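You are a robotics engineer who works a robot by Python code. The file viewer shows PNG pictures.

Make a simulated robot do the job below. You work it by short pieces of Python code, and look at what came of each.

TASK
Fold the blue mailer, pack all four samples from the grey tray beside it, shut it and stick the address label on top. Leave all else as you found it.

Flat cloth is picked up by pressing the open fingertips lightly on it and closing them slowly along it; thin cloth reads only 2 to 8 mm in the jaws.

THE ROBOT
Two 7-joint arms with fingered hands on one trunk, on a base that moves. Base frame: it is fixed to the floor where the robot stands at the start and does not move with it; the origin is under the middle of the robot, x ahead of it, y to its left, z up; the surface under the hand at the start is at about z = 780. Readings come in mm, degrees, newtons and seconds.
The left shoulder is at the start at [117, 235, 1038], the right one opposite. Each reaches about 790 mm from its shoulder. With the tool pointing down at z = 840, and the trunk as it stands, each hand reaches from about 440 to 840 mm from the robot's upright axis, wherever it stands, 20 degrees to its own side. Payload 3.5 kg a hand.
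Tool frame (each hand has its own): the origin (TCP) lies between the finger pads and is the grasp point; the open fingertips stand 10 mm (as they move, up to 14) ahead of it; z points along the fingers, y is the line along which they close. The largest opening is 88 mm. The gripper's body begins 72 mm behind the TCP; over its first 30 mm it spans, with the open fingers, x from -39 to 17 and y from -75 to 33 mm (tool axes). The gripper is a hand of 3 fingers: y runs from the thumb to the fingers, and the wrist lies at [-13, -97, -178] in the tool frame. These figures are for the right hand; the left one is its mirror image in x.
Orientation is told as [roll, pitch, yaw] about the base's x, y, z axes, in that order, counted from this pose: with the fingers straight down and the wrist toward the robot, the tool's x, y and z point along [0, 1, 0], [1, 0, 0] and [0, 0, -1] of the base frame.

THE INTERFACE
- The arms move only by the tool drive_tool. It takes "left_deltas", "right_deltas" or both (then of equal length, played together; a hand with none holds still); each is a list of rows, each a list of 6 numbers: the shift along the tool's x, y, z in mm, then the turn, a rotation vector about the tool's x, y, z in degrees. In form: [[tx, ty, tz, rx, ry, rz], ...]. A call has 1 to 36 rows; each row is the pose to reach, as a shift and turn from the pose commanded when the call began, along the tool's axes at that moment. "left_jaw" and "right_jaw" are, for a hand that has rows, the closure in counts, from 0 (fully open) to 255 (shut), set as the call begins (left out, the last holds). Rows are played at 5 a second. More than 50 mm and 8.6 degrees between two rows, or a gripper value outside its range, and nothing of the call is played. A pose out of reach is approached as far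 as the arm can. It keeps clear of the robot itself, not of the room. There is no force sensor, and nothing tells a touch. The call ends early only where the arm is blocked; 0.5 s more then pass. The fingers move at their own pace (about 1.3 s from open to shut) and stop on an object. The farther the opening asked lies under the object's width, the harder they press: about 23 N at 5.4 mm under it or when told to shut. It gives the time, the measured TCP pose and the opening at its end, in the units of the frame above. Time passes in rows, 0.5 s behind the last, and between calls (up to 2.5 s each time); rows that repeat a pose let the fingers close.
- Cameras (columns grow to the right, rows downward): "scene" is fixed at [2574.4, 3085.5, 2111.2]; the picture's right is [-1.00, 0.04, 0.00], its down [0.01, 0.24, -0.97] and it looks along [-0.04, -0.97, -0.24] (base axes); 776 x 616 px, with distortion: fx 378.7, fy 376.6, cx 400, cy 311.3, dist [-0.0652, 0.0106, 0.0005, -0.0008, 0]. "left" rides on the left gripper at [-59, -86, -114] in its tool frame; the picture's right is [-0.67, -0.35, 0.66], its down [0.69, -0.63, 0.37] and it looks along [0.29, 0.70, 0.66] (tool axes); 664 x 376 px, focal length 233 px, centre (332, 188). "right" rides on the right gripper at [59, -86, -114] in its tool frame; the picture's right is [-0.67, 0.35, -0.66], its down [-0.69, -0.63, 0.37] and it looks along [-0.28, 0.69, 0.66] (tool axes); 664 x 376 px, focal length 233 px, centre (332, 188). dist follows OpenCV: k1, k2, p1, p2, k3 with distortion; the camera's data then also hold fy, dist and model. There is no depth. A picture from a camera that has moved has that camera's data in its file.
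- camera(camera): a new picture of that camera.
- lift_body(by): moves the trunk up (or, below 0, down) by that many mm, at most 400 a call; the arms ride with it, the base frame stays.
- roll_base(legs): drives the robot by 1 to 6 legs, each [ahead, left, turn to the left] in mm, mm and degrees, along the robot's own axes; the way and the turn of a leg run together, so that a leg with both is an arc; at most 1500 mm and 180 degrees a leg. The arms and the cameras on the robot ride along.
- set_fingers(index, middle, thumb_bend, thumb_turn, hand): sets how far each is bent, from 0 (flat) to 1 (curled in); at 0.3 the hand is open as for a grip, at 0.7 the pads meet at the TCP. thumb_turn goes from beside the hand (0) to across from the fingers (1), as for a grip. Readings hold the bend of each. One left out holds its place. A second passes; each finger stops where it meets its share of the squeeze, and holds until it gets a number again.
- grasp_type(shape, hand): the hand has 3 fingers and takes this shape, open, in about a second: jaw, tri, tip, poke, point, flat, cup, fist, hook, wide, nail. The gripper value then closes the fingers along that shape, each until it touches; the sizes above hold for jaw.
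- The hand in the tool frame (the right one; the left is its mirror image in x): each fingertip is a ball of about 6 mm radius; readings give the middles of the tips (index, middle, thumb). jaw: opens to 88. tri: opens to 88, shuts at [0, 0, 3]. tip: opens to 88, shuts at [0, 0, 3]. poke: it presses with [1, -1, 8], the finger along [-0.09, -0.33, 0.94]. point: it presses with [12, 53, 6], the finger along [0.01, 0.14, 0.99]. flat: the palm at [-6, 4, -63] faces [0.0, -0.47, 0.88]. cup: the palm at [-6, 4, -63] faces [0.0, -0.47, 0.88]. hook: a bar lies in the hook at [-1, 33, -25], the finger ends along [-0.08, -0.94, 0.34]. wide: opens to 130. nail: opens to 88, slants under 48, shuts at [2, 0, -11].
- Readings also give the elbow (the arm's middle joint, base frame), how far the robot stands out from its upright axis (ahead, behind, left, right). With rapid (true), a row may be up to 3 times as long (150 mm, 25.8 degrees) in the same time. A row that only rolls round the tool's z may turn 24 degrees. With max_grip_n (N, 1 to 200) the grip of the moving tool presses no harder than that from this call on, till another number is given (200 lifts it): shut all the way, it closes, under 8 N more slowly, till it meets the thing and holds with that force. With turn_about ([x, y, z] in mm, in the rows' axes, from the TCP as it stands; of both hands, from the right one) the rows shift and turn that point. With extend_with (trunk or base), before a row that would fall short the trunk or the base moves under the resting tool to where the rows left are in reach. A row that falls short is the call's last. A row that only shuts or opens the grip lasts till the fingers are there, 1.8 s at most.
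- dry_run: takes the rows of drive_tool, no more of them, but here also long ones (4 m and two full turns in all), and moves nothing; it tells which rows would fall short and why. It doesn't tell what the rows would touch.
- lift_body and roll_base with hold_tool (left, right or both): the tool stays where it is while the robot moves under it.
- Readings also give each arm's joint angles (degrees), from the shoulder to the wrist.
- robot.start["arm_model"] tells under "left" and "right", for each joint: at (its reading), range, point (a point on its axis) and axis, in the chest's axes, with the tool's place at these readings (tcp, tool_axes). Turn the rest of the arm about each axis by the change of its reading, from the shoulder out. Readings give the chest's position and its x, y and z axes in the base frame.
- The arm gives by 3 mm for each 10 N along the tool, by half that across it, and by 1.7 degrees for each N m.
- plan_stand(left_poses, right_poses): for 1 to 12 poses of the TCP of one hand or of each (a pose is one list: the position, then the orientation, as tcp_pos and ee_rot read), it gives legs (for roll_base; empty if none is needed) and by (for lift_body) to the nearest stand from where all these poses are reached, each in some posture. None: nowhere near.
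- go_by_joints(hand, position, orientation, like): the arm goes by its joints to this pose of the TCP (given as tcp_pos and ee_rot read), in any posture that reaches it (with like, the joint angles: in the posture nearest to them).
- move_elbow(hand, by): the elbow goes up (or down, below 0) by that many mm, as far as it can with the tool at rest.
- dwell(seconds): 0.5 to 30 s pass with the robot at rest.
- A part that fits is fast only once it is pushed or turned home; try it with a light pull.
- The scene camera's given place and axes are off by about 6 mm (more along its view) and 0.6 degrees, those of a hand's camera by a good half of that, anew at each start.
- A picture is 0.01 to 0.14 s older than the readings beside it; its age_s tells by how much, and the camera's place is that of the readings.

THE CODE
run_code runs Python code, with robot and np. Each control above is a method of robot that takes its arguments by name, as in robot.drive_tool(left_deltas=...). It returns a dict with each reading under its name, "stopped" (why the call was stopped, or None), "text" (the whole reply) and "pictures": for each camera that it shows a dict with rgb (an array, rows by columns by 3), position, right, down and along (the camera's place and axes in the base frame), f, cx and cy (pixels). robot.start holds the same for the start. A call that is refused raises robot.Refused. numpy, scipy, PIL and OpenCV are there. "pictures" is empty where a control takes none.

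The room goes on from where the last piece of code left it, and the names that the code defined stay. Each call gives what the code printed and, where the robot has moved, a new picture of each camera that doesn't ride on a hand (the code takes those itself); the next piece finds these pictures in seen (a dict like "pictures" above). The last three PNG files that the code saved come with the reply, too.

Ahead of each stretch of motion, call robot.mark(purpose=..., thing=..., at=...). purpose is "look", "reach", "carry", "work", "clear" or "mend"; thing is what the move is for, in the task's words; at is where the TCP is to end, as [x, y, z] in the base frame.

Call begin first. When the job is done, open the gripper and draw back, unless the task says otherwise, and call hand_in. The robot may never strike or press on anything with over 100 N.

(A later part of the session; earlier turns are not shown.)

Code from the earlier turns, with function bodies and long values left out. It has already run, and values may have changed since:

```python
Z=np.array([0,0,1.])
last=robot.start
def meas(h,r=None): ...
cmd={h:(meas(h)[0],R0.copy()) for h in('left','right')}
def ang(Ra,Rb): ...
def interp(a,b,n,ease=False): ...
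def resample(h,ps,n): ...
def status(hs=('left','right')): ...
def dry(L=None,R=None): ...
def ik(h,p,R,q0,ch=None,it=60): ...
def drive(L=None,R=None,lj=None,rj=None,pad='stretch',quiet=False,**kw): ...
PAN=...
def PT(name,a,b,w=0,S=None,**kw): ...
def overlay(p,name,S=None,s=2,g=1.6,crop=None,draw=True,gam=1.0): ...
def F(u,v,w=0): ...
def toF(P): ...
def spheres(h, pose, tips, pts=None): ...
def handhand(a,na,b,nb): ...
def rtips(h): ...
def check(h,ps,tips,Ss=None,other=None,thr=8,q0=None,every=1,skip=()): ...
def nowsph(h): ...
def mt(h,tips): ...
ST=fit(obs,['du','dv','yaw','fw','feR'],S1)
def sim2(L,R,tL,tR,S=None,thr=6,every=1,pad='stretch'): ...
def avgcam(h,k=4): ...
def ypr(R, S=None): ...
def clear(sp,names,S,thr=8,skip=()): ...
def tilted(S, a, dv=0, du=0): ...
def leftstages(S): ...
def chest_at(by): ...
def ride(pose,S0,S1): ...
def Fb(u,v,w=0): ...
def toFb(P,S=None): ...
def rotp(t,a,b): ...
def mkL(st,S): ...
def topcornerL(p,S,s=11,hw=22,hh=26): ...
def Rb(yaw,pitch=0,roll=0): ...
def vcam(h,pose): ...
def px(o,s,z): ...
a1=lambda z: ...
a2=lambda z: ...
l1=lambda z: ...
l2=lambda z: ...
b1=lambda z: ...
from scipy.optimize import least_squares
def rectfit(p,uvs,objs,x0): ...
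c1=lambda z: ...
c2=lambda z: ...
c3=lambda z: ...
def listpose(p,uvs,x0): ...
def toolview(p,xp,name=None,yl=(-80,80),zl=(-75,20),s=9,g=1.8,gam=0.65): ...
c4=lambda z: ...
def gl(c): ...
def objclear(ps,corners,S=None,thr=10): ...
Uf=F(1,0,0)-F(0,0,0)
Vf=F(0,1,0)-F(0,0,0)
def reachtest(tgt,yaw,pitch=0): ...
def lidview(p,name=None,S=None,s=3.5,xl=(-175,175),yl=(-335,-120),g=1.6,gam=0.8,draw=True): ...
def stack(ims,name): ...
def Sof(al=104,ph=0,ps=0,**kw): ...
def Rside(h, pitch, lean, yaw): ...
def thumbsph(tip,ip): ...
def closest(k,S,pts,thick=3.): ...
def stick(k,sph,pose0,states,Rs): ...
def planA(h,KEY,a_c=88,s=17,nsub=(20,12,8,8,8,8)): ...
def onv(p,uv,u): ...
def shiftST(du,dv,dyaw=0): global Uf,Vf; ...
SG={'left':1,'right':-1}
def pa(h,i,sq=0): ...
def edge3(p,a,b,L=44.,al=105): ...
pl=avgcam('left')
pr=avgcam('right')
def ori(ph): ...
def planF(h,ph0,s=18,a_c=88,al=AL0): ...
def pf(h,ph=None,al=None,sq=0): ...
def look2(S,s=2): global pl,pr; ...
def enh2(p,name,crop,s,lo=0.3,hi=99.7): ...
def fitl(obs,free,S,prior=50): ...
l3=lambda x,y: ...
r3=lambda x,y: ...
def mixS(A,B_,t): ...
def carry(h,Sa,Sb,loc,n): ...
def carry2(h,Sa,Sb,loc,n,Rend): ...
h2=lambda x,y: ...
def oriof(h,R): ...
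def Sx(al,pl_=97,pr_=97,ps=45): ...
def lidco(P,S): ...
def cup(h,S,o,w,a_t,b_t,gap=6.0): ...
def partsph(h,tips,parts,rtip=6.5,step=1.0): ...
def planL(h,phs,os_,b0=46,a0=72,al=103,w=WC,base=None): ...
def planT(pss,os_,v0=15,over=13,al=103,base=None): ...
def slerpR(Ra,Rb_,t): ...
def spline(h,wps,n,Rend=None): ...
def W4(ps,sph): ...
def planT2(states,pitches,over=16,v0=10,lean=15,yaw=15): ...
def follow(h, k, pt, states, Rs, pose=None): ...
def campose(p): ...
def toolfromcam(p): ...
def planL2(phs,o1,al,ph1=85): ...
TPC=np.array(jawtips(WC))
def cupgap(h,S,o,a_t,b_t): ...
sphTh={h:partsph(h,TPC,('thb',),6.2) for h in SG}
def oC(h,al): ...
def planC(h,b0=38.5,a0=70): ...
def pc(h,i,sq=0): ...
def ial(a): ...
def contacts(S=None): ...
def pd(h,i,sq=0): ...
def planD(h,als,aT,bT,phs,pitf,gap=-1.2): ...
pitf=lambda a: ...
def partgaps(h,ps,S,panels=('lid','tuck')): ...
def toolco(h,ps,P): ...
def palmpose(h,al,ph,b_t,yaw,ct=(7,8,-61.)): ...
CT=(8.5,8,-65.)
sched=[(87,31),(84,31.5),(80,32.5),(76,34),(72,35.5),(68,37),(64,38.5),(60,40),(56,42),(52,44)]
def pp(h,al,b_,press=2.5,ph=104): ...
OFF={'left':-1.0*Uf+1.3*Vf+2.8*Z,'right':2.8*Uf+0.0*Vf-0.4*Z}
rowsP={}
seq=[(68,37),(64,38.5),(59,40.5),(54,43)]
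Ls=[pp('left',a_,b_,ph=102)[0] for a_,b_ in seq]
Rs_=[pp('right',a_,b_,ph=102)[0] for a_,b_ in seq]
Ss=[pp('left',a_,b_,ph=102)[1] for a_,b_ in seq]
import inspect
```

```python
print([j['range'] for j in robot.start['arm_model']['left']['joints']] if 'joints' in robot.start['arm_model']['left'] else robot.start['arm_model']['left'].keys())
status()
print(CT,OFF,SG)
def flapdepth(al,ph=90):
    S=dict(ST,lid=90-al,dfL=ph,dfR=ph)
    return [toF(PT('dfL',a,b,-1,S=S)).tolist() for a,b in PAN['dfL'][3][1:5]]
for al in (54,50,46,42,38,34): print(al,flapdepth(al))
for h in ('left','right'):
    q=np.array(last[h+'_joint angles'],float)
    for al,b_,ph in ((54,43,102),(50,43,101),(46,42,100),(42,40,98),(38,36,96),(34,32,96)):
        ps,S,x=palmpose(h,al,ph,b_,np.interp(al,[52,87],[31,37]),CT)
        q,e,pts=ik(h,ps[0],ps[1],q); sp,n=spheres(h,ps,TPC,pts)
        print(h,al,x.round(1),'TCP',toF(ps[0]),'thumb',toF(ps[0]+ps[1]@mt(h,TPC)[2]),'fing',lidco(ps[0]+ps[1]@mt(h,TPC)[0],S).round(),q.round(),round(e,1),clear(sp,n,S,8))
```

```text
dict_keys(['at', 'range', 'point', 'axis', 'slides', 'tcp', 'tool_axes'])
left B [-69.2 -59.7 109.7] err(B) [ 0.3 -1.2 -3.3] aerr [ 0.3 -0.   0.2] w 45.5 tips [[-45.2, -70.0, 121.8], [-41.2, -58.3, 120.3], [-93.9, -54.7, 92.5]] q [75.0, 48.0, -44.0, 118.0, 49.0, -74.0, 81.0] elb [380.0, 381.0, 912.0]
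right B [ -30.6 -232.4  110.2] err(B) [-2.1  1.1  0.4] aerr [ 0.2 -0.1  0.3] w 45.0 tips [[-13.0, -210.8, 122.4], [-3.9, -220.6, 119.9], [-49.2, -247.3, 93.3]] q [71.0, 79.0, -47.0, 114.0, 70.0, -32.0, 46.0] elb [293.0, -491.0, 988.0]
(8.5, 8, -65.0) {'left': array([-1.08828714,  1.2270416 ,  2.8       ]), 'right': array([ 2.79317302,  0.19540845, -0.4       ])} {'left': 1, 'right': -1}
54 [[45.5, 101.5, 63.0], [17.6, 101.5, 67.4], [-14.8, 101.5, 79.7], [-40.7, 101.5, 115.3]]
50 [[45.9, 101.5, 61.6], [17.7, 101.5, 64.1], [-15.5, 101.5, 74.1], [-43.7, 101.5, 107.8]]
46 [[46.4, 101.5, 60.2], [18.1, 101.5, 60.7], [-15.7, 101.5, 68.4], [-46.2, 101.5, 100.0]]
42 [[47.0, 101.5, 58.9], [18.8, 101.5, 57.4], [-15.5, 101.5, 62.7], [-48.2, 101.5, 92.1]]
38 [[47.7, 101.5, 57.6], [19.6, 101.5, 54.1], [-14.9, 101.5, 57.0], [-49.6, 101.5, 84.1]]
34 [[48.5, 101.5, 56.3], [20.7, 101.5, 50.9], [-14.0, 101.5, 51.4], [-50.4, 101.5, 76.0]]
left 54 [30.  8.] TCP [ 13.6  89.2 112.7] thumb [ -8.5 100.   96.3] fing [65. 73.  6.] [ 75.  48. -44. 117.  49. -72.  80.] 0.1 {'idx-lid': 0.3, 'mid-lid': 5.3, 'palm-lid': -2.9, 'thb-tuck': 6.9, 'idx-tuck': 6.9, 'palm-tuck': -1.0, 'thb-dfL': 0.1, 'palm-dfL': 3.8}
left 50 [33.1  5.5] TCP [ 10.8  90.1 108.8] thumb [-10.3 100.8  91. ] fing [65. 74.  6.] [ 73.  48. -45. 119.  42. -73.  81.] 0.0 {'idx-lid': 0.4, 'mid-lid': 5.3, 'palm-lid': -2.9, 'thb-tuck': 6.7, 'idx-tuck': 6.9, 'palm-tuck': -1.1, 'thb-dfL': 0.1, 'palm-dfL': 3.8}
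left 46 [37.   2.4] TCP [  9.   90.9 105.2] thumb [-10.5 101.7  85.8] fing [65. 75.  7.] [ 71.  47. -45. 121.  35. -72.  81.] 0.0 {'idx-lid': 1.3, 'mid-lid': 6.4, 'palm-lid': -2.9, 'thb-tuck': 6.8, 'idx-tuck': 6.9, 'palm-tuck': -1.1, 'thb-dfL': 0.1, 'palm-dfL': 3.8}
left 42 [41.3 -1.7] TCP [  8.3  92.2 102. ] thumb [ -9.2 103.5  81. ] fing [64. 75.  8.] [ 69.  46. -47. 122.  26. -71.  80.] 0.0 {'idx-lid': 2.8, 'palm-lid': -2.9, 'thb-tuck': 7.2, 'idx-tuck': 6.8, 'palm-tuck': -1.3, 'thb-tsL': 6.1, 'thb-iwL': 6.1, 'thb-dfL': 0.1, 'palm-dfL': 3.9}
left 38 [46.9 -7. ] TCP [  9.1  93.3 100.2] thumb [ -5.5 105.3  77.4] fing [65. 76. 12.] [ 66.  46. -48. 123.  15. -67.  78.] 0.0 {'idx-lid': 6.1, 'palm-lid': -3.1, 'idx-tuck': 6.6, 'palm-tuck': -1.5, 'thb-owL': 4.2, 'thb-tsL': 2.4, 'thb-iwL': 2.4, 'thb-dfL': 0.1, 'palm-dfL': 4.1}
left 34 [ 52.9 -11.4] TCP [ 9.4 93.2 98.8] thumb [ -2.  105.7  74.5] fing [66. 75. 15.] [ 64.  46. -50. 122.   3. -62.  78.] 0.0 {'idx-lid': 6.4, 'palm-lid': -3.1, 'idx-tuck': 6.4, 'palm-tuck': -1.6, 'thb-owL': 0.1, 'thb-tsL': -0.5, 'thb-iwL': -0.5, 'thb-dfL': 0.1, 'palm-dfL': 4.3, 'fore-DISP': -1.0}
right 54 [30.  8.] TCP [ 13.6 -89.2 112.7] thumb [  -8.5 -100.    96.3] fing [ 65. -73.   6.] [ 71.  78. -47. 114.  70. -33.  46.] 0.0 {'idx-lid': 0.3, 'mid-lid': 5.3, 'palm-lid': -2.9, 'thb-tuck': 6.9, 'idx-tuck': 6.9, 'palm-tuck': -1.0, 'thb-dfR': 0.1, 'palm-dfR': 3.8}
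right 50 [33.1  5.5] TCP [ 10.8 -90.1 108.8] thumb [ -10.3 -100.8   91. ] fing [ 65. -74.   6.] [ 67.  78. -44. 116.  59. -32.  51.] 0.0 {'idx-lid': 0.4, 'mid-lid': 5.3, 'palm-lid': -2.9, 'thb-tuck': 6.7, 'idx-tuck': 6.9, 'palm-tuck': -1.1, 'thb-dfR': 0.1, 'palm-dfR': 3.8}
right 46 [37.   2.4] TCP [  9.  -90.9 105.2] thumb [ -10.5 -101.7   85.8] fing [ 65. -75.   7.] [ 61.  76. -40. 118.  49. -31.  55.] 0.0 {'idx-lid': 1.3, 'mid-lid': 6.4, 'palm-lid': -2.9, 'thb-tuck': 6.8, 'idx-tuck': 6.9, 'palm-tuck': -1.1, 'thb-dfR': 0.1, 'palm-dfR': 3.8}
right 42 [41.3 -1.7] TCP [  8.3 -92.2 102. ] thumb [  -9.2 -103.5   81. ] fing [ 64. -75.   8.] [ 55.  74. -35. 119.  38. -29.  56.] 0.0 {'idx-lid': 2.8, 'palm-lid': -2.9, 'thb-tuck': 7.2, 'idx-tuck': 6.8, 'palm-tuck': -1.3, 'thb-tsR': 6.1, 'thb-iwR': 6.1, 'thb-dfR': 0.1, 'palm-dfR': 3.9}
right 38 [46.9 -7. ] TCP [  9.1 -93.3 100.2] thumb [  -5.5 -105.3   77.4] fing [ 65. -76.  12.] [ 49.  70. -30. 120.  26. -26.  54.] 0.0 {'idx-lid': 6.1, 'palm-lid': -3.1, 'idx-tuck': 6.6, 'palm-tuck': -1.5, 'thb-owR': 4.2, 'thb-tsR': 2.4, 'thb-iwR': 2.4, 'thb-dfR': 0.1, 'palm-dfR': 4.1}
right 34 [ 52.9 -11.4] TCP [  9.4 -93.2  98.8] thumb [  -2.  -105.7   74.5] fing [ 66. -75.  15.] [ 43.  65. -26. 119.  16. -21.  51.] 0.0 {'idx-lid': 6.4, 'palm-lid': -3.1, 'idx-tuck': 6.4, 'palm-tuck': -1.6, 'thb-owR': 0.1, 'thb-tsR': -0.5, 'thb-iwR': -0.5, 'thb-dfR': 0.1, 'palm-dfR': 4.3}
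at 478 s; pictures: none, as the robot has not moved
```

```python
print(robot.start['arm_model']['left']['range'],robot.start['arm_model']['right']['range'])
def SS(al,ps,ph=88.5): return dict(ST,lid=90-al,dfL=ph,dfR=ph,tuck=ps)
def tuckpose(al,ps,dt,vt,yaw,lean=0,gT=0,gF=0,tips=None,h='right'):
    tips=np.array(TPC if tips is None else tips,float); S=SS(al,ps); tp=mt(h,tips)
    P=PT('tuck',264+dt,vt,-2.5-6.5-gT,S=S)
    def mk(x): R_=Rside(h,x[0],x[1],yaw); return (P-R_@tp[2],R_)
    def f(x):
        p,R_=mk(x); a=lidco(p+R_@tp[0],S)[2]; b=lidco(p+R_@tp[1],S)[2]; return [min(a,b)-6-gF,(x[1]-lean)*0.1]
    x=least_squares(f,[15,lean]).x; return mk(x),S,x
for al,b_,ph in ((42,40,84),(43,41,86)):
    psL,S,x=palmpose('left',al,ph,b_,30,CT); qL,e,ptsL=ik('left',*psL,np.array([69,46,-47,122,26,-71,80.])); spL,nL=spheres('left',psL,TPC,ptsL)
    print(x.round(1),qL.round(),toF(psL[0]+psL[1]@mt('left',TPC)[2]),clear(spL,nL,S,8),'cam',toF(psL[0]+psL[1]@np.array([-59,-86,-114])),'wrist',toF(psL[0]+psL[1]@np.array([13,-97,-178])))
for yaw in (0,15):
  for vt in (-30,0,25):
    q=np.array([55,74,-35,119,38,-29,56.])
    ps,S,x=tuckpose(42,62,33,vt,yaw); q,e,pts=ik('right',*ps,q); sp,n=spheres('right',ps,TPC,pts)
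    print(yaw,vt,x.round(1),q.round(),round(e,1),[lidco(ps[0]+ps[1]@t,S).round().tolist() for t in TPC[:2]],clear(sp,n,S,6),handhand(sp,n,spL,nL))
print()
q=np.array([55,74,-35,119,38,-29,56.])
for al,ps_,dt in ((42,62,33),(40,75,34),(37,90,35),(33,104,36),(27,104,36),(20,100,36),(17,98,36)):
    ps,S,x=tuckpose(al,ps_,dt,0,5); q,e,pts=ik('right',*ps,q); sp,n=spheres('right',ps,TPC,pts)
    print(al,ps_,x.round(1),'TCP',toF(ps[0]),'thumb',toF(ps[0]+ps[1]@TPC[2]),'tip',toF(PT('tuck',324.5,0,-2.5,S=S)),q.round(),round(e,1),[lidco(ps[0]+ps[1]@t,S).round().tolist() for t in TPC[:2]],clear(sp,n,S,6))
```

```text
[[-66.0, 170.0], [-23.0, 147.0], [-147.0, 147.0], [2.0, 144.0], [-164.0, 164.0], [-164.0, 164.0], [-172.0, 172.0]] [[-66.0, 170.0], [-23.0, 147.0], [-147.0, 147.0], [2.0, 144.0], [-164.0, 164.0], [-164.0, 164.0], [-172.0, 172.0]]
[38.6 -8.5] [ 72.  47. -49. 123.  30. -77.  77.] [ -7.9 113.2  82.1] {'idx-lid': 2.2, 'palm-lid': -3.1, 'idx-tuck': 6.1, 'palm-tuck': -2.0, 'thb-owL': 7.2, 'thb-tsL': 7.2, 'thb-dfL': 0.1, 'palm-dfL': 3.8} cam [-142.1  113.9  128.3] wrist [-151.7  194.3  181.6]
[37.3 -6.5] [ 72.  47. -48. 122.  33. -77.  78.] [ -9.1 111.9  82.8] {'idx-lid': 1.2, 'mid-lid': 7.5, 'palm-lid': -3.1, 'thb-tuck': 7.8, 'idx-tuck': 6.2, 'palm-tuck': -1.8, 'thb-owL': 7.8, 'thb-tsL': 7.8, 'thb-dfL': 0.1, 'palm-dfL': 3.7} cam [-141.5  113.1  133.9] wrist [-149.4  194.4  186.1]
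0 -30 [-6.2  0. ] [ 104.   58.  -58.  108.  108. -112.  104.] 0.0 [[104.0, -25.0, 6.0], [104.0, -39.0, 6.0]] {'idx-lid': 0.7, 'mid-lid': 0.5, 'thb-tuck': 0.5} (89.4, 'idx', 'idx')
0 0 [-6.2 -0. ] [ 106.   53.  -59.  106.  108. -114.  108.] 0.1 [[104.0, 5.0, 6.0], [104.0, -9.0, 6.0]] {'idx-lid': 0.7, 'mid-lid': 0.5, 'thb-tuck': 0.5} (60.7, 'idx', 'idx')
0 25 [-6.2  0. ] [ 107.   48.  -59.  104.  108. -117.  111.] 0.0 [[104.0, 30.0, 6.0], [104.0, 16.0, 6.0]] {'idx-lid': 0.7, 'mid-lid': 0.5, 'thb-tuck': 0.5} (37.7, 'idx', 'idx')
15 -30 [-3.7 -0. ] [104.  61. -59. 109. 105. -98.  84.] 0.1 [[108.0, -10.0, 6.0], [105.0, -24.0, 8.0]] {'idx-lid': 0.5, 'mid-lid': 2.8, 'thb-tuck': 0.5} (73.5, 'idx', 'idx')
15 0 [-3.7 -0. ] [ 105.   56.  -59.  108.  104. -101.   88.] 0.0 [[108.0, 20.0, 6.0], [105.0, 6.0, 8.0]] {'idx-lid': 0.5, 'mid-lid': 2.8, 'thb-tuck': 0.5} (45.8, 'idx', 'idx')
15 25 [-3.7  0. ] [ 106.   51.  -60.  106.  104. -103.   91.] 0.0 [[108.0, 45.0, 6.0], [105.0, 31.0, 8.0]] {'idx-lid': 0.5, 'mid-lid': 2.8, 'thb-tuck': 0.5} (23.5, 'idx', 'idx')

42 62 [-5.9 -0. ] TCP [-34.2   2.6 149.6] thumb [-63.6  -0.  150.5] tip [-87.2  -0.  135. ] [ 106.   54.  -59.  106.  107. -110.  101.] 0.0 [[105.0, 10.0, 6.0], [103.0, -4.0, 7.0]] {'idx-lid': 0.5, 'mid-lid': 1.1, 'thb-tuck': 0.5}
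40 75 [3. 0.] TCP [-36.    2.6 141.6] thumb [-65.3  -0.  138. ] tip [-83.2  -0.  117.4] [ 102.   56.  -59.  115.   96. -107.  105.] 0.0 [[103.0, 10.0, 6.0], [102.0, -4.0, 7.0]] {'idx-lid': 0.5, 'mid-lid': 1.2, 'thb-tuck': 0.5}
37 90 [11.9 -0. ] TCP [-36.1   2.5 130.6] thumb [-64.5  -0.  122.5] tip [-74.6  -0.   98.2] [  98.   57.  -59.  122.   83. -105.  109.] 0.1 [[99.0, 10.0, 6.0], [97.0, -4.0, 7.0]] {'idx-lid': 0.5, 'mid-lid': 1.2, 'thb-tuck': 0.5}
33 104 [18.7 -0. ] TCP [-34.3   2.4 118.2] thumb [-61.5   0.  106.8] tip [-63.3  -0.   81.5] [  94.   57.  -60.  126.   71. -104.  112.] 0.0 [[92.0, 10.0, 6.0], [91.0, -4.0, 7.0]] {'idx-lid': 0.5, 'mid-lid': 1.2, 'thb-tuck': 0.5}
27 104 [24.6  0. ] TCP [-39.    2.3 107.4] thumb [-64.8  -0.   93.3] tip [-64.  -0.  68.] [  90.   57.  -62.  130.   61. -105.  116.] 0.0 [[92.0, 10.0, 6.0], [91.0, -4.0, 7.0]] {'idx-lid': 0.5, 'mid-lid': 1.1, 'thb-tuck': 0.5}
20 100 [31.4 -0. ] TCP [-45.3   2.1  95.2] thumb [-69.4  -0.   78.1] tip [-67.2  -0.   52.8] [  86.   56.  -64.  134.   49. -107.  119.] 0.0 [[95.0, 10.0, 6.0], [93.0, -4.0, 6.0]] {'idx-lid': 0.5, 'mid-lid': 0.9, 'thb-tuck': 0.5}
17 98 [34.2  0. ] TCP [-47.8   2.   89.7] thumb [-70.9  -0.   71.4] tip [-68.3   0.   46.2] [  84.   56.  -66.  135.   43. -107.  121.] 0.0 [[96.0, 9.0, 6.0], [94.0, -5.0, 6.0]] {'thb-fw': 5.3, 'idx-lid': 0.5, 'mid-lid': 0.9, 'thb-tuck': 0.5}
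at 478 s; pictures: none, as the robot has not moved
```

```python
def backpose(pitch,lean,yaw,v,w,tips=TPC,gap=0.5):
    R_=Rside('left',pitch,lean,yaw); tp=mt('left',tips); ps=(F(77,v,w)-R_@tp[0],R_); sph=partsph('left',tips,('idx','mid','thb'))
    for _ in range(3):
        g=closest('bw',ST,W4(ps,sph)); ps=(ps[0]-(g[0]-gap)*Uf,R_)
    return ps
Rs_=[]; q=np.array([104,56,-59,106,107,-110,101.])
for al,ps_,dt in ((42,62,33),(33,104,36),(20,100,36)):
    ps,S,x=tuckpose(al,ps_,dt,0,5); q,e,pts=ik('right',*ps,q); Rs_.append((spheres('right',ps,TPC,pts),S))
for o in ((0,10,90,-10,48),(15,10,90,0,55),(25,5,90,0,58),(10,25,50,78,55),(15,15,70,60,55),(20,20,80,30,55)):
    ps=backpose(*o); q=np.array([72,47,-49,123,30,-77,77.])
    p0=(psL[0],psL[1])
    for pp_ in interp(p0,ps,12): q,e,pts=ik('left',*pp_,q)
    sp,n=spheres('left',ps,TPC,pts)
    print(o,q.round(),round(e,1),'elb',pts[3].round(),[toF(ps[0]+ps[1]@t).round().tolist() for t in mt('left',TPC)])
    for (a,S) in Rs_: print('    ',clear(sp,n,S,8),handhand(sp,n,*a))
```

```text
(0, 10, 90, -10, 48) [110.  20. -81.  29. 159. -86. -32.] 20.4 elb [ 420.  137. 1005.] [[74.0, -10.0, 48.0], [88.0, -10.0, 45.0], [80.0, 48.0, 48.0]]
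     {'thb-bw': 6.2, 'idx-bw': 1.0, 'thb-lid': 6.8, 'idx-lid': 3.2} (66.3, 'palm', 'mid')
     {'thb-bw': 6.2, 'idx-bw': 1.0, 'thb-lid': 6.8, 'idx-lid': 3.2} (67.9, 'palm', 'mid')
     {'thb-bw': 6.2, 'idx-bw': 1.0, 'thb-lid': 6.8, 'idx-lid': 3.2} (81.0, 'palm', 'mid')
(15, 10, 90, 0, 55) [103.  18. -57.  21. 150. -89. -40.] 0.1 elb [431. 188. 984.] [[74.0, 0.0, 55.0], [88.0, -0.0, 52.0], [77.0, 56.0, 40.0]]
     {'thb-bw': 3.2, 'idx-bw': 1.0, 'thb-lid': 5.1, 'idx-lid': 2.5} (68.8, 'palm', 'idx')
     {'thb-bw': 3.2, 'idx-bw': 1.0, 'thb-lid': 5.1, 'idx-lid': 2.5} (69.6, 'palm', 'idx')
     {'thb-bw': 3.2, 'idx-bw': 1.0, 'thb-lid': 5.1, 'idx-lid': 2.5} (83.3, 'palm', 'idx')
(25, 5, 90, 0, 58) [ 95.  27. -57.  41. 150. -73. -47.] 0.2 elb [430. 248. 955.] [[74.0, 0.0, 58.0], [88.0, -1.0, 56.0], [78.0, 53.0, 34.0]]
     {'thb-bw': 2.3, 'idx-bw': 1.0, 'thb-lid': 2.5, 'idx-lid': 1.3} (66.6, 'palm', 'idx')
     {'thb-bw': 2.3, 'idx-bw': 1.0, 'thb-lid': 2.5, 'idx-lid': 1.3} (66.0, 'palm', 'idx')
     {'thb-bw': 2.3, 'idx-bw': 1.0, 'thb-lid': 2.5, 'idx-lid': 1.3} (79.2, 'palm', 'idx')
(10, 25, 50, 78, 55) [ 85.  47. -53.  78. 115. -58.  18.] 0.0 elb [399. 360. 945.] [[74.0, 78.0, 55.0], [84.0, 86.0, 49.0], [38.0, 122.0, 44.0]]
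     {'idx-bw': 1.0, 'idx-lid': 5.6, 'thb-beL': 5.7, 'thb-owL': 3.2} (109.0, 'palm', 'idx')
     {'idx-bw': 1.0, 'idx-lid': 5.6, 'thb-beL': 5.7, 'thb-owL': 3.2} (109.6, 'idx', 'idx')
     {'idx-bw': 1.0, 'idx-lid': 5.6, 'thb-beL': 5.7, 'thb-owL': 3.2} (115.3, 'idx', 'idx')
(15, 15, 70, 60, 55) [ 90.  42. -57.  64. 132. -63. -14.] 0.0 elb [415. 326. 957.] [[78.0, 60.0, 55.0], [90.0, 64.0, 51.0], [60.0, 113.0, 40.0]]
     {'thb-bw': 0.2, 'idx-bw': 4.1, 'idx-lid': 6.8, 'thb-beL': -3.4, 'thb-owL': -5.9, 'thb-tsL': 5.5, 'thb-iwL': 0.1} (94.0, 'palm', 'idx')
     {'thb-bw': 0.2, 'idx-bw': 4.1, 'idx-lid': 6.8, 'thb-beL': -3.4, 'thb-owL': -5.9, 'thb-tsL': 5.5, 'thb-iwL': 0.1} (95.8, 'idx', 'idx')
     {'thb-bw': 0.2, 'idx-bw': 4.1, 'idx-lid': 6.8, 'thb-beL': -3.4, 'thb-owL': -5.9, 'thb-tsL': 5.5, 'thb-iwL': 0.1} (103.0, 'idx', 'idx')
(20, 20, 80, 30, 55) [ 95.  28. -54.  36. 149. -79. -29.] 0.0 elb [430. 251. 957.] [[86.0, 30.0, 55.0], [99.0, 32.0, 50.0], [75.0, 84.0, 35.0]]
     {'thb-bw': 0.5, 'thb-lid': 6.4, 'thb-beL': 5.4, 'thb-owL': 6.8, 'thb-iwL': 6.3} (94.8, 'palm', 'idx')
     {'thb-bw': 0.5, 'thb-lid': 6.4, 'thb-beL': 5.4, 'thb-owL': 6.8, 'thb-iwL': 6.3} (96.5, 'idx', 'idx')
     {'thb-bw': 0.5, 'thb-lid': 6.4, 'thb-beL': 5.4, 'thb-owL': 6.8, 'thb-iwL': 6.3} (104.5, 'idx', 'idx')
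at 478 s; pictures: none, as the robot has not moved
```

```python
seq=[(51.5,43,102),(49,43,101),(46.5,42,99),(44.5,41.5,94),(43,41,88),(42.5,40.5,85)]
L=[pp('left',a,b,ph=p)[0] for a,b,p in seq]; R=[pp('right',a,b,ph=p)[0] for a,b,p in seq]
Ss=[SS(a,59,max(p,88.5)) for a,b,p in seq]
print([round(ang(a[1],b[1]),1) for a,b in zip([cmd['left']]+L,L)],[round(np.linalg.norm(a[0]-b[0]),1) for a,b in zip([cmd['left']]+L,L)])
sim2(L,R,TPC,TPC,S=lambda i:Ss[i],thr=3)
robot.mark(purpose='work',thing='mailer lid',at=R[-1][0].round().tolist())
drive(L=L,R=R)
ST.update(lid=90-43,dfL=88.5,dfR=88.5); shiftST(0,0)
look2(ST); contacts()
```

```text
[np.float64(2.6), np.float64(2.6), np.float64(3.6), np.float64(3.8), np.float64(4.1), np.float64(2.0)] [np.float64(2.9), np.float64(3.2), np.float64(2.7), np.float64(3.6), np.float64(3.5), np.float64(1.6)]
0 L {'idx-lid': -0.1, 'palm-lid': -2.5, 'palm-tuck': -0.7, 'thb-dfL': 1.5}  R {'idx-lid': 0.9, 'palm-lid': -5.0, 'palm-tuck': -2.3, 'thb-dfR': 0.0, 'palm-dfR': 0.9}  (134.9, 'idx', 'idx')
1 L {'idx-lid': -0.1, 'palm-lid': -2.5, 'palm-tuck': -0.7, 'thb-dfL': 1.5}  R {'idx-lid': 0.6, 'palm-lid': -5.2, 'palm-tuck': -2.5, 'thb-dfR': 0.1, 'palm-dfR': 0.8}  (136.0, 'idx', 'idx')
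2 L {'idx-lid': 0.6, 'palm-lid': -2.5, 'palm-tuck': -0.7, 'thb-dfL': 1.5}  R {'idx-lid': 1.1, 'palm-lid': -5.4, 'palm-tuck': -2.8, 'thb-dfR': 0.1, 'palm-dfR': 0.7}  (138.2, 'idx', 'idx')
3 L {'idx-lid': 0.4, 'palm-lid': -2.6, 'palm-tuck': -1.0, 'thb-dfL': 1.4}  R {'idx-lid': 0.8, 'palm-lid': -5.7, 'palm-tuck': -3.2, 'thb-dfR': 0.1, 'palm-dfR': 0.6}  (141.8, 'idx', 'idx')
4 L {'idx-lid': 0.4, 'palm-lid': -2.7, 'palm-tuck': -1.4, 'thb-dfL': 1.7}  R {'idx-lid': 0.6, 'palm-lid': -5.9, 'palm-tuck': -3.7, 'thb-dfR': 0.5, 'palm-dfR': 0.5}  (143.1, 'idx', 'idx')
5 L {'idx-lid': 0.8, 'palm-lid': -2.7, 'palm-tuck': -1.5}  R {'idx-lid': 1.0, 'palm-lid': -6.0, 'palm-tuck': -3.9, 'thb-dfR': 2.1, 'palm-dfR': 0.5}  (143.7, 'idx', 'idx')
{"left joints allow a turn about the tool's z of": [50.0, -90.0], "right joints allow a turn about the tool's z of": [140.0, -20.0]}
t 479.5
left B [-75.7 -50.2 100.7] err(B) [ 0.2 -0.3 -1.5] aerr [-0.   0.2 -0.1] w 45.2 tips [[-54.6, -63.3, 115.2], [-50.7, -51.6, 117.0], [-95.1, -41.1, 81.8]] q [72.0, 48.0, -48.0, 123.0, 33.0, -77.0, 77.0] elb [371.0, 383.0, 894.0]
right B [ -33.7 -245.5  100.3] err(B) [-2.8 -1.4  1.3] aerr [0.2 0.1 0.3] w 46.4 tips [[-19.7, -222.5, 114.6], [-10.5, -232.5, 115.7], [-47.6, -262.6, 80.1]] q [58.0, 76.0, -38.0, 121.0, 43.0, -33.0, 51.0] elb [275.0, -497.0, 954.0]
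[  0.2 -28.5   2.2] [ -0.3 -29.8   2.8]
[-8.8, 112.9, 81.8] [-8.3, -113.7, 80.1]
left thumb gap 1.8 at [64. 42.] finger gap -1.4 sph 44 at [61. 80.] tips [[61.0, 80.0, 5.0], [57.0, 92.0, 11.0], [64.0, 112.0, -44.0]] err [ 0.5 -1.8 -1.9]
right thumb gap 2.2 at [63. 43.] finger gap -2.1 sph 44 at [ 61. -80.] tips [[61.0, -80.0, 4.0], [57.0, -92.0, 11.0], [63.0, -112.0, -44.0]] err [-3.5  0.2  0.7]
at 479 s; pictures: scene, l.png, r.png
```

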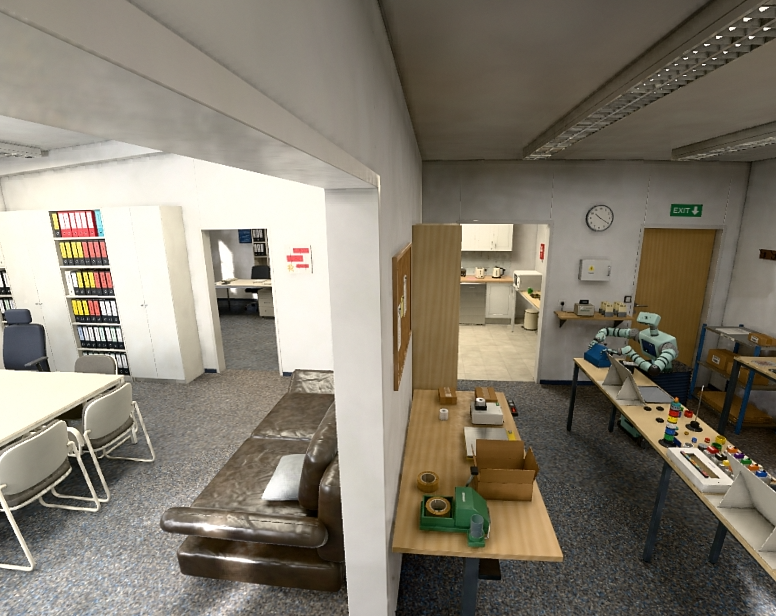

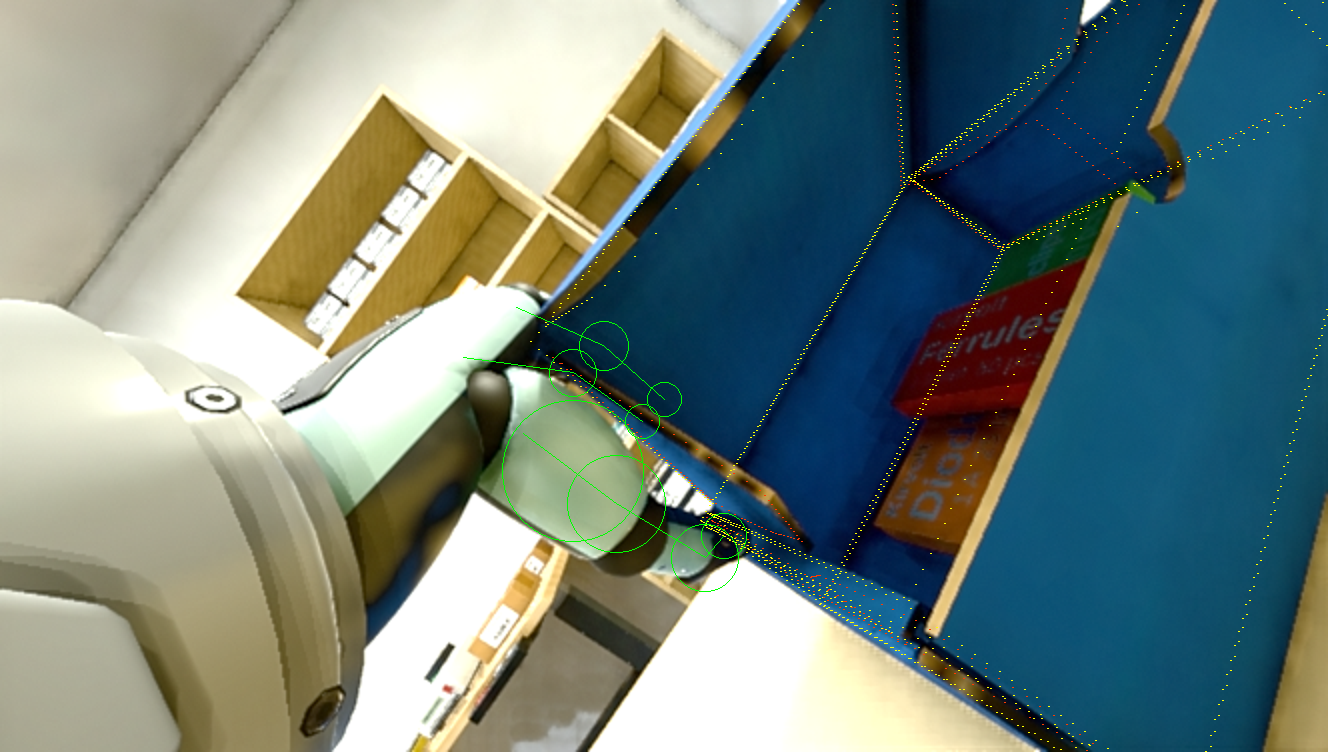

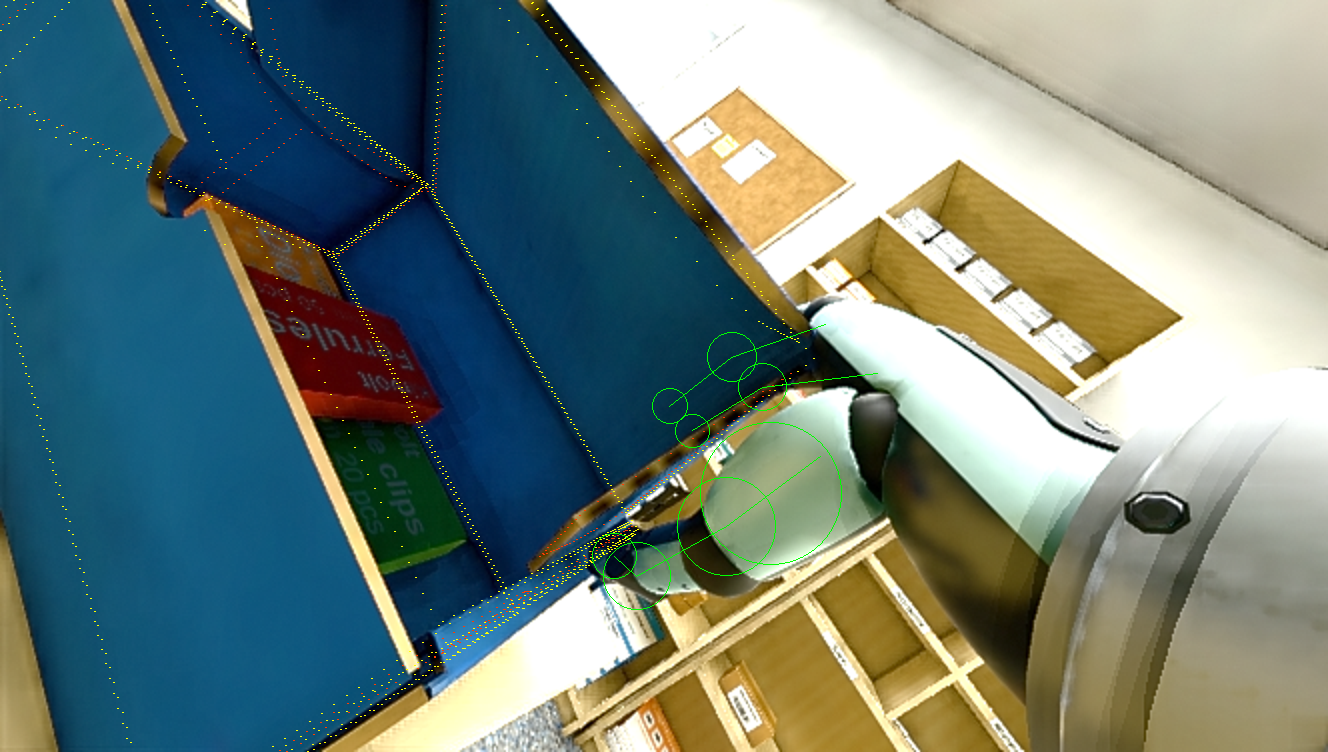

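```python
print(toF(cmd['right'][0]),toF(meas('right')[0]))
tg,S,x=tuckpose(43,59,33,0,5,gT=2.5,gF=2.5); print(x,toF(tg[0]))
Rp=spline('right',[F(2,-110,130),F(-10,-102,172),F(-28,-52,184),F(-33,-6,168),tg[0]],12,tg[1])
print([round(float(np.linalg.norm(a[0]-b[0]))) for a,b in zip([cmd['right']]+Rp,Rp)],round(ang(cmd['right'][1],tg[1]),1))
fine=resample('right',Rp,24)
check('right',fine,TPC,other=nowsph('left'),thr=12)
dry(R=Rp)
```

```text
[ 11.9 -99.   99. ] [  8.8 -99.8 100.3]
[-6.87868524e+00  2.52687191e-20] [-33.5   2.6 155.5]
[22, 22, 21, 18, 17, 18, 18, 16, 14, 12, 11, 11] 53.3
0 [61, 77, -39, 120, 47, -36, 52]  ez 961 {'thb-lid': 10.8, 'idx-lid': 5.5, 'mid-lid': 11.8, 'palm-lid': 4.5, 'thb-tuck': 9.9, 'palm-tuck': 5.8, 'thb-dfR': 6.5, 'palm-dfR': 10.6} (148.6, 'idx', 'idx')
1 [64, 79, -40, 121, 51, -39, 53]  ez 975 {'idx-lid': 10.5, 'thb-dfR': 10.5} (153.4, 'idx', 'idx')
2 [67, 81, -41, 122, 56, -42, 53]  ez 986 {} (156.6, 'idx', 'idx')
3 [70, 82, -41, 122, 61, -45, 54]  ez 997 {} (160.3, 'idx', 'idx')
4 [73, 82, -42, 122, 65, -49, 55]  ez 1006 {} (160.2, 'idx', 'idx')
5 [76, 82, -43, 122, 70, -54, 56]  ez 1013 {'thb-dfR': 11.2} (160.4, 'idx', 'idx')
6 [79, 81, -43, 122, 73, -58, 58]  ez 1019 {'thb-lid': 6.8, 'thb-tuck': 11.8, 'thb-dfR': 9.7} (157.4, 'idx', 'idx')
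7 [82, 80, -44, 122, 77, -63, 61]  ez 1024 {'thb-lid': 4.9, 'thb-tuck': 8.4} (154.8, 'idx', 'idx')
8 [85, 79, -45, 122, 79, -68, 64]  ez 1028 {'thb-lid': 7.3, 'thb-tuck': 6.7} (149.0, 'idx', 'idx')
9 [88, 78, -46, 121, 82, -72, 67]  ez 1032 {'thb-tuck': 10.4} (143.4, 'idx', 'idx')
10 [91, 76, -48, 121, 84, -76, 70]  ez 1035 {} (136.0, 'idx', 'idx')
11 [93, 74, -49, 121, 86, -80, 73]  ez 1039 {} (128.7, 'idx', 'idx')
12 [95, 72, -51, 120, 88, -84, 77]  ez 1043 {} (121.0, 'idx', 'idx')
13 [98, 70, -52, 119, 90, -87, 80]  ez 1047 {} (113.3, 'idx', 'idx')
14 [100, 69, -54, 118, 93, -90, 82]  ez 1051 {} (105.9, 'idx', 'idx')
15 [102, 67, -55, 117, 95, -93, 85]  ez 1055 {} (98.5, 'idx', 'idx')
16 [104, 65, -57, 116, 97, -95, 87]  ez 1058 {} (91.8, 'idx', 'idx')
17 [105, 63, -58, 114, 99, -97, 90]  ez 1062 {} (85.2, 'idx', 'idx')
18 [106, 62, -59, 113, 100, -99, 92]  ez 1065 {} (79.5, 'idx', 'idx')
19 [108, 60, -61, 111, 102, -101, 93]  ez 1067 {} (74.0, 'idx', 'idx')
20 [109, 59, -62, 110, 104, -102, 95]  ez 1069 {} (69.6, 'idx', 'idx')
21 [109, 58, -63, 108, 106, -103, 96]  ez 1071 {'idx-lid': 11.1, 'thb-tuck': 9.5} (65.5, 'idx', 'idx')
22 [110, 57, -64, 106, 107, -104, 97]  ez 1072 {'idx-lid': 7.1, 'mid-lid': 7.9, 'thb-tuck': 6.3} (62.1, 'idx', 'idx')
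23 [111, 55, -65, 105, 109, -105, 99]  ez 1073 {'idx-lid': 3.0, 'mid-lid': 3.7, 'thb-tuck': 3.0} (58.7, 'idx', 'idx')
every row is in reach
right fingertips at the last pose, as now bent (base frame): [[593.0, -63.0, 931.0], [595.0, -76.0, 931.0], [536.0, -77.0, 939.0]]
at 479 s; pictures: scene
```

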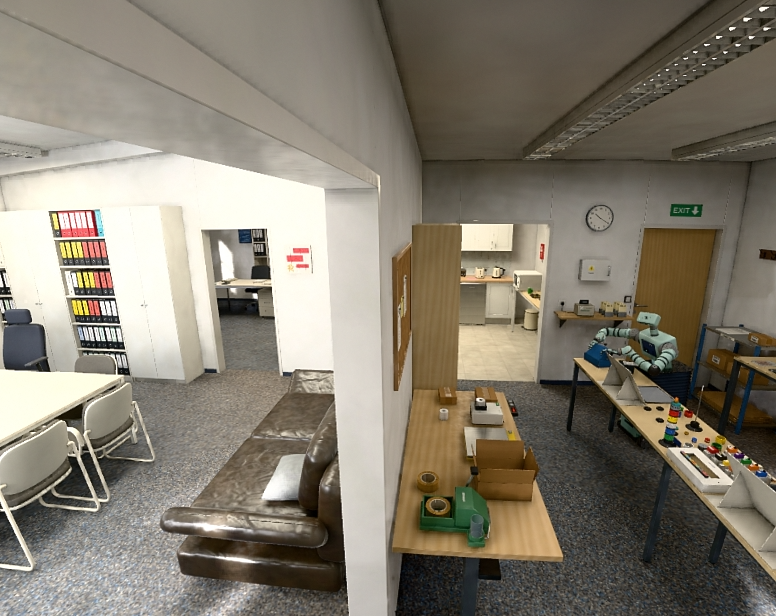

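```python
tg,S,x=tuckpose(43,59,33,0,5,gT=4,gF=4)
Rp=spline('right',[F(2,-112,133),F(-8,-109,182),F(-26,-60,195),F(-32,-9,175),tg[0]],12,tg[1])
fine=resample('right',Rp,24)
q=np.array(last['right_joint angles'],float); mm=[]
for ps in fine[1:-3]:
    sp,n=spheres('right',ps,TPC); c=clear(sp,n,ST,30); mm.append(min(c.values()) if c else 30)
print(mm)
robot.mark(purpose='reach',thing='mailer tuck flap',at=tg[0].round().tolist())
drive(R=Rp)
look2(ST)
```

```text
[11.5, 14.4, 17.3, 17.2, 17.3, 13.8, 15.1, 15.8, 20.7, 23.3, 26.3, 27.4, 28.4, 28.1, 27.8, 26.2, 24.5, 21.8, 19.1, 15.5]
{"right joints allow a turn about the tool's z of": [80.0, -110.0]}
t 483.0
right B [ -96.3 -154.   157.9] err(B) [0.5 0.2 0.5] aerr [ 0.1 -0.2 -0. ] w 46.3 tips [[-69.9, -140.5, 151.0], [-66.5, -153.7, 150.7], [-124.5, -162.1, 158.3]] q [112.0, 57.0, -66.0, 107.0, 109.0, -104.0, 100.0] elb [396.0, -364.0, 1079.0]
[ -0.3 -30.2   2.5] [  0.5 -29.2   2.6]
[-9.3, 114.4, 80.4] [-62.7, 0.7, 158.3]
at 483 s; pictures: scene, l.png, r.png
```

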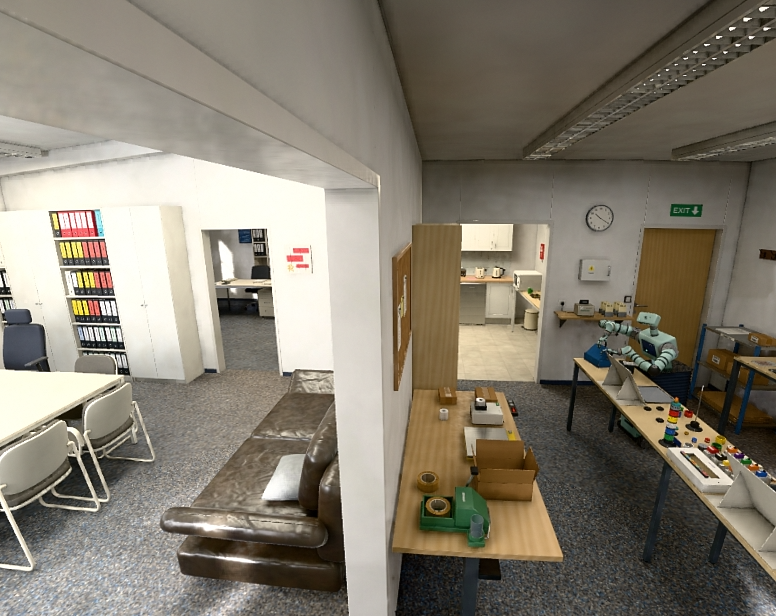

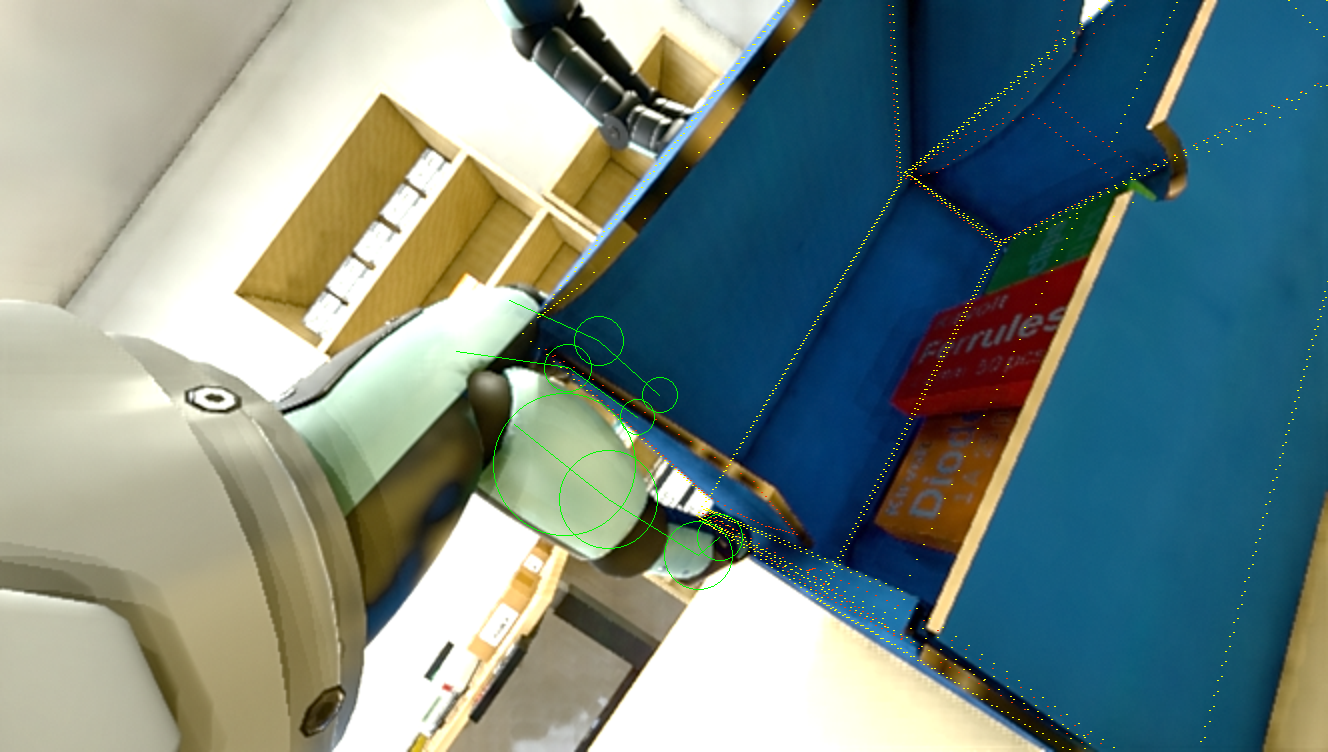

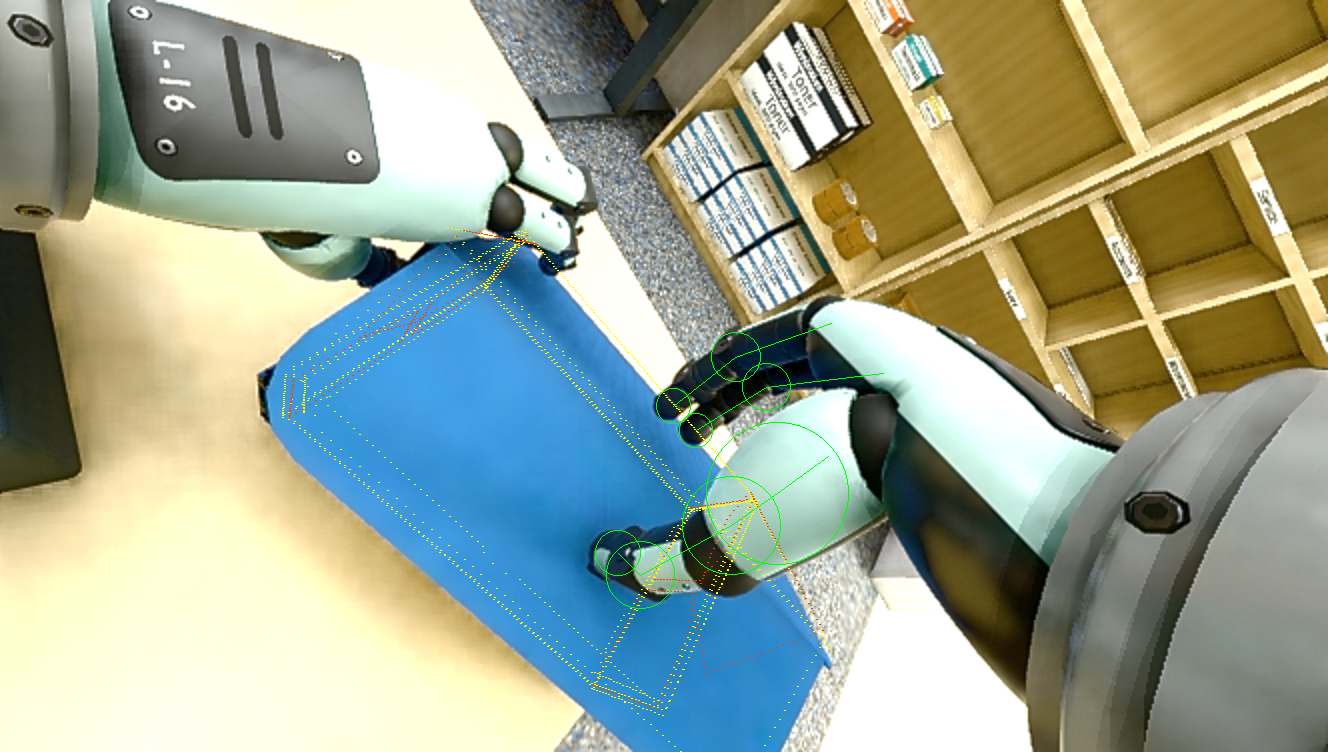

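```python
from PIL import Image
def edgepts(p,a,b,n=6,half=8,ch=0):
    # a,b in 1x px: strongest gradient along the normal
    from scipy.ndimage import map_coordinates
    im=p['rgb'].astype(float); a=np.array(a,float); b=np.array(b,float); d=(b-a)/np.linalg.norm(b-a); nn=np.array([-d[1],d[0]]); out=[]
    s=np.arange(-half,half+.01,0.25)
    for t in np.linspace(0,1,n):
        c=a+t*(b-a); prof=0
        for k in np.arange(-3,3.1,1):
            P=c+k*d+s[:,None]*nn; prof=prof+map_coordinates(im[...,ch],[P[:,1],P[:,0]],order=1)
        g=np.abs(np.gradient(prof)); i=g.argmax(); lo,hi=max(i-6,0),min(i+7,len(s)); w=np.clip(g[lo:hi]-0.4*g[i],0,None); out.append(c+nn*(s[lo:hi]@w/w.sum()))
    return np.array(out)
e1=edgepts(pr,h2(330,492),h2(540,675),4); e2=edgepts(pl,h2(590,252),h2(760,30),4,half=4,ch=0); print(e1,e2)
obs=[(pr,e,'tuck',(324.5,78,-2.5),(324.5,-78,-2.5)) for e in e1]
obs+=[(pr,h2(831,668),'lid',(264,-101.5,-2.5))]
obs+=[(pl,e,'tuck',(324.5,78,-2.5),(324.5,-78,-2.5)) for e in e2]
S1=fitl(obs,['lid','tuck'],ST)
obs+=[(pl,h2(1152,127),'fw',(-134,-11,0.5)),(pl,h2(1121,192),'fw',(-134,11,0.5)),(pl,h2(925,630),'fw',(-134,109,0.5)),(pl,h2(908,177),'bw',(135,-103,0.5))]
S2=fitl(obs,['lid','tuck','du','dv','yaw'],ST)
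for S in (S1,S2):
    ps=toolfromcam(pr); print([lidco(ps[0]+ps[1]@t,S).round(1).tolist() for t in TPC[:2]],closest('tuck',S,W4(ps,sphTh['right']))[:3])
overlay(pr,'r.png',S2,s=2,crop=(100,80,460,376)) 
```

```text
[[164.68010012 245.29332774]
 [199.96828001 275.4626295 ]
 [235.22646188 305.66635522]
 [270.32028677 336.05868731]] [[295.62593064 126.36219914]
 [325.57049078  90.59602147]
 [349.18271882  49.98076066]
 [379.86998316  14.78332044]]
{'lid': 51.2, 'tuck': 49.0} res [ 0.8  0.7  0.6  0.8 -7.  -3.6  1.8  3.  -3.7 -1.5]
{'lid': 46.8, 'tuck': 60.7, 'du': -71.5, 'dv': -150.1, 'yaw': 12.2} res [-0.3 -0.2 -0.1  0.3 -0.2 -1.2  1.8  3.  -3.7 -1.6 -1.1 -2.5 -1.2  0.4
  0.1  0.9  1.3 -2.4]
[[108.6, 12.2, 17.0], [106.9, -1.8, 17.5]] (np.float64(5.634771173269553), 31, array([291.19585676,   1.96604097,  -2.5       ]))
[[103.6, 10.8, 14.4], [102.0, -3.2, 15.0]] (np.float64(1.3433209782029936), 31, array([289.6847197 ,   0.73817709,  -2.5       ]))
at 483 s; pictures: r.png
```

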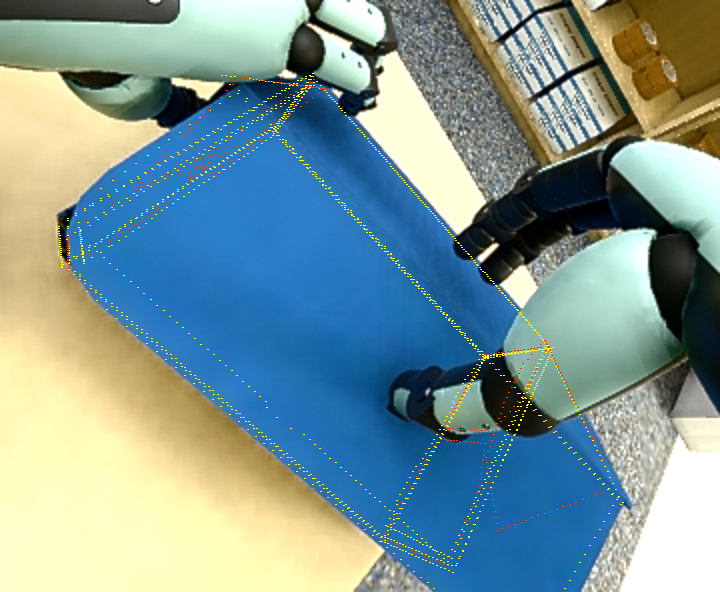

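```python
overlay(pr,'a.png',S2,s=4,crop=(110,100,440,376),draw=False,g=1.2,gam=0.8)
overlay(pl,'b.png',S2,s=3,crop=(250,0,664,376),draw=True,g=1.5,gam=0.7)
```

```text
at 483 s; pictures: a.png, b.png
```

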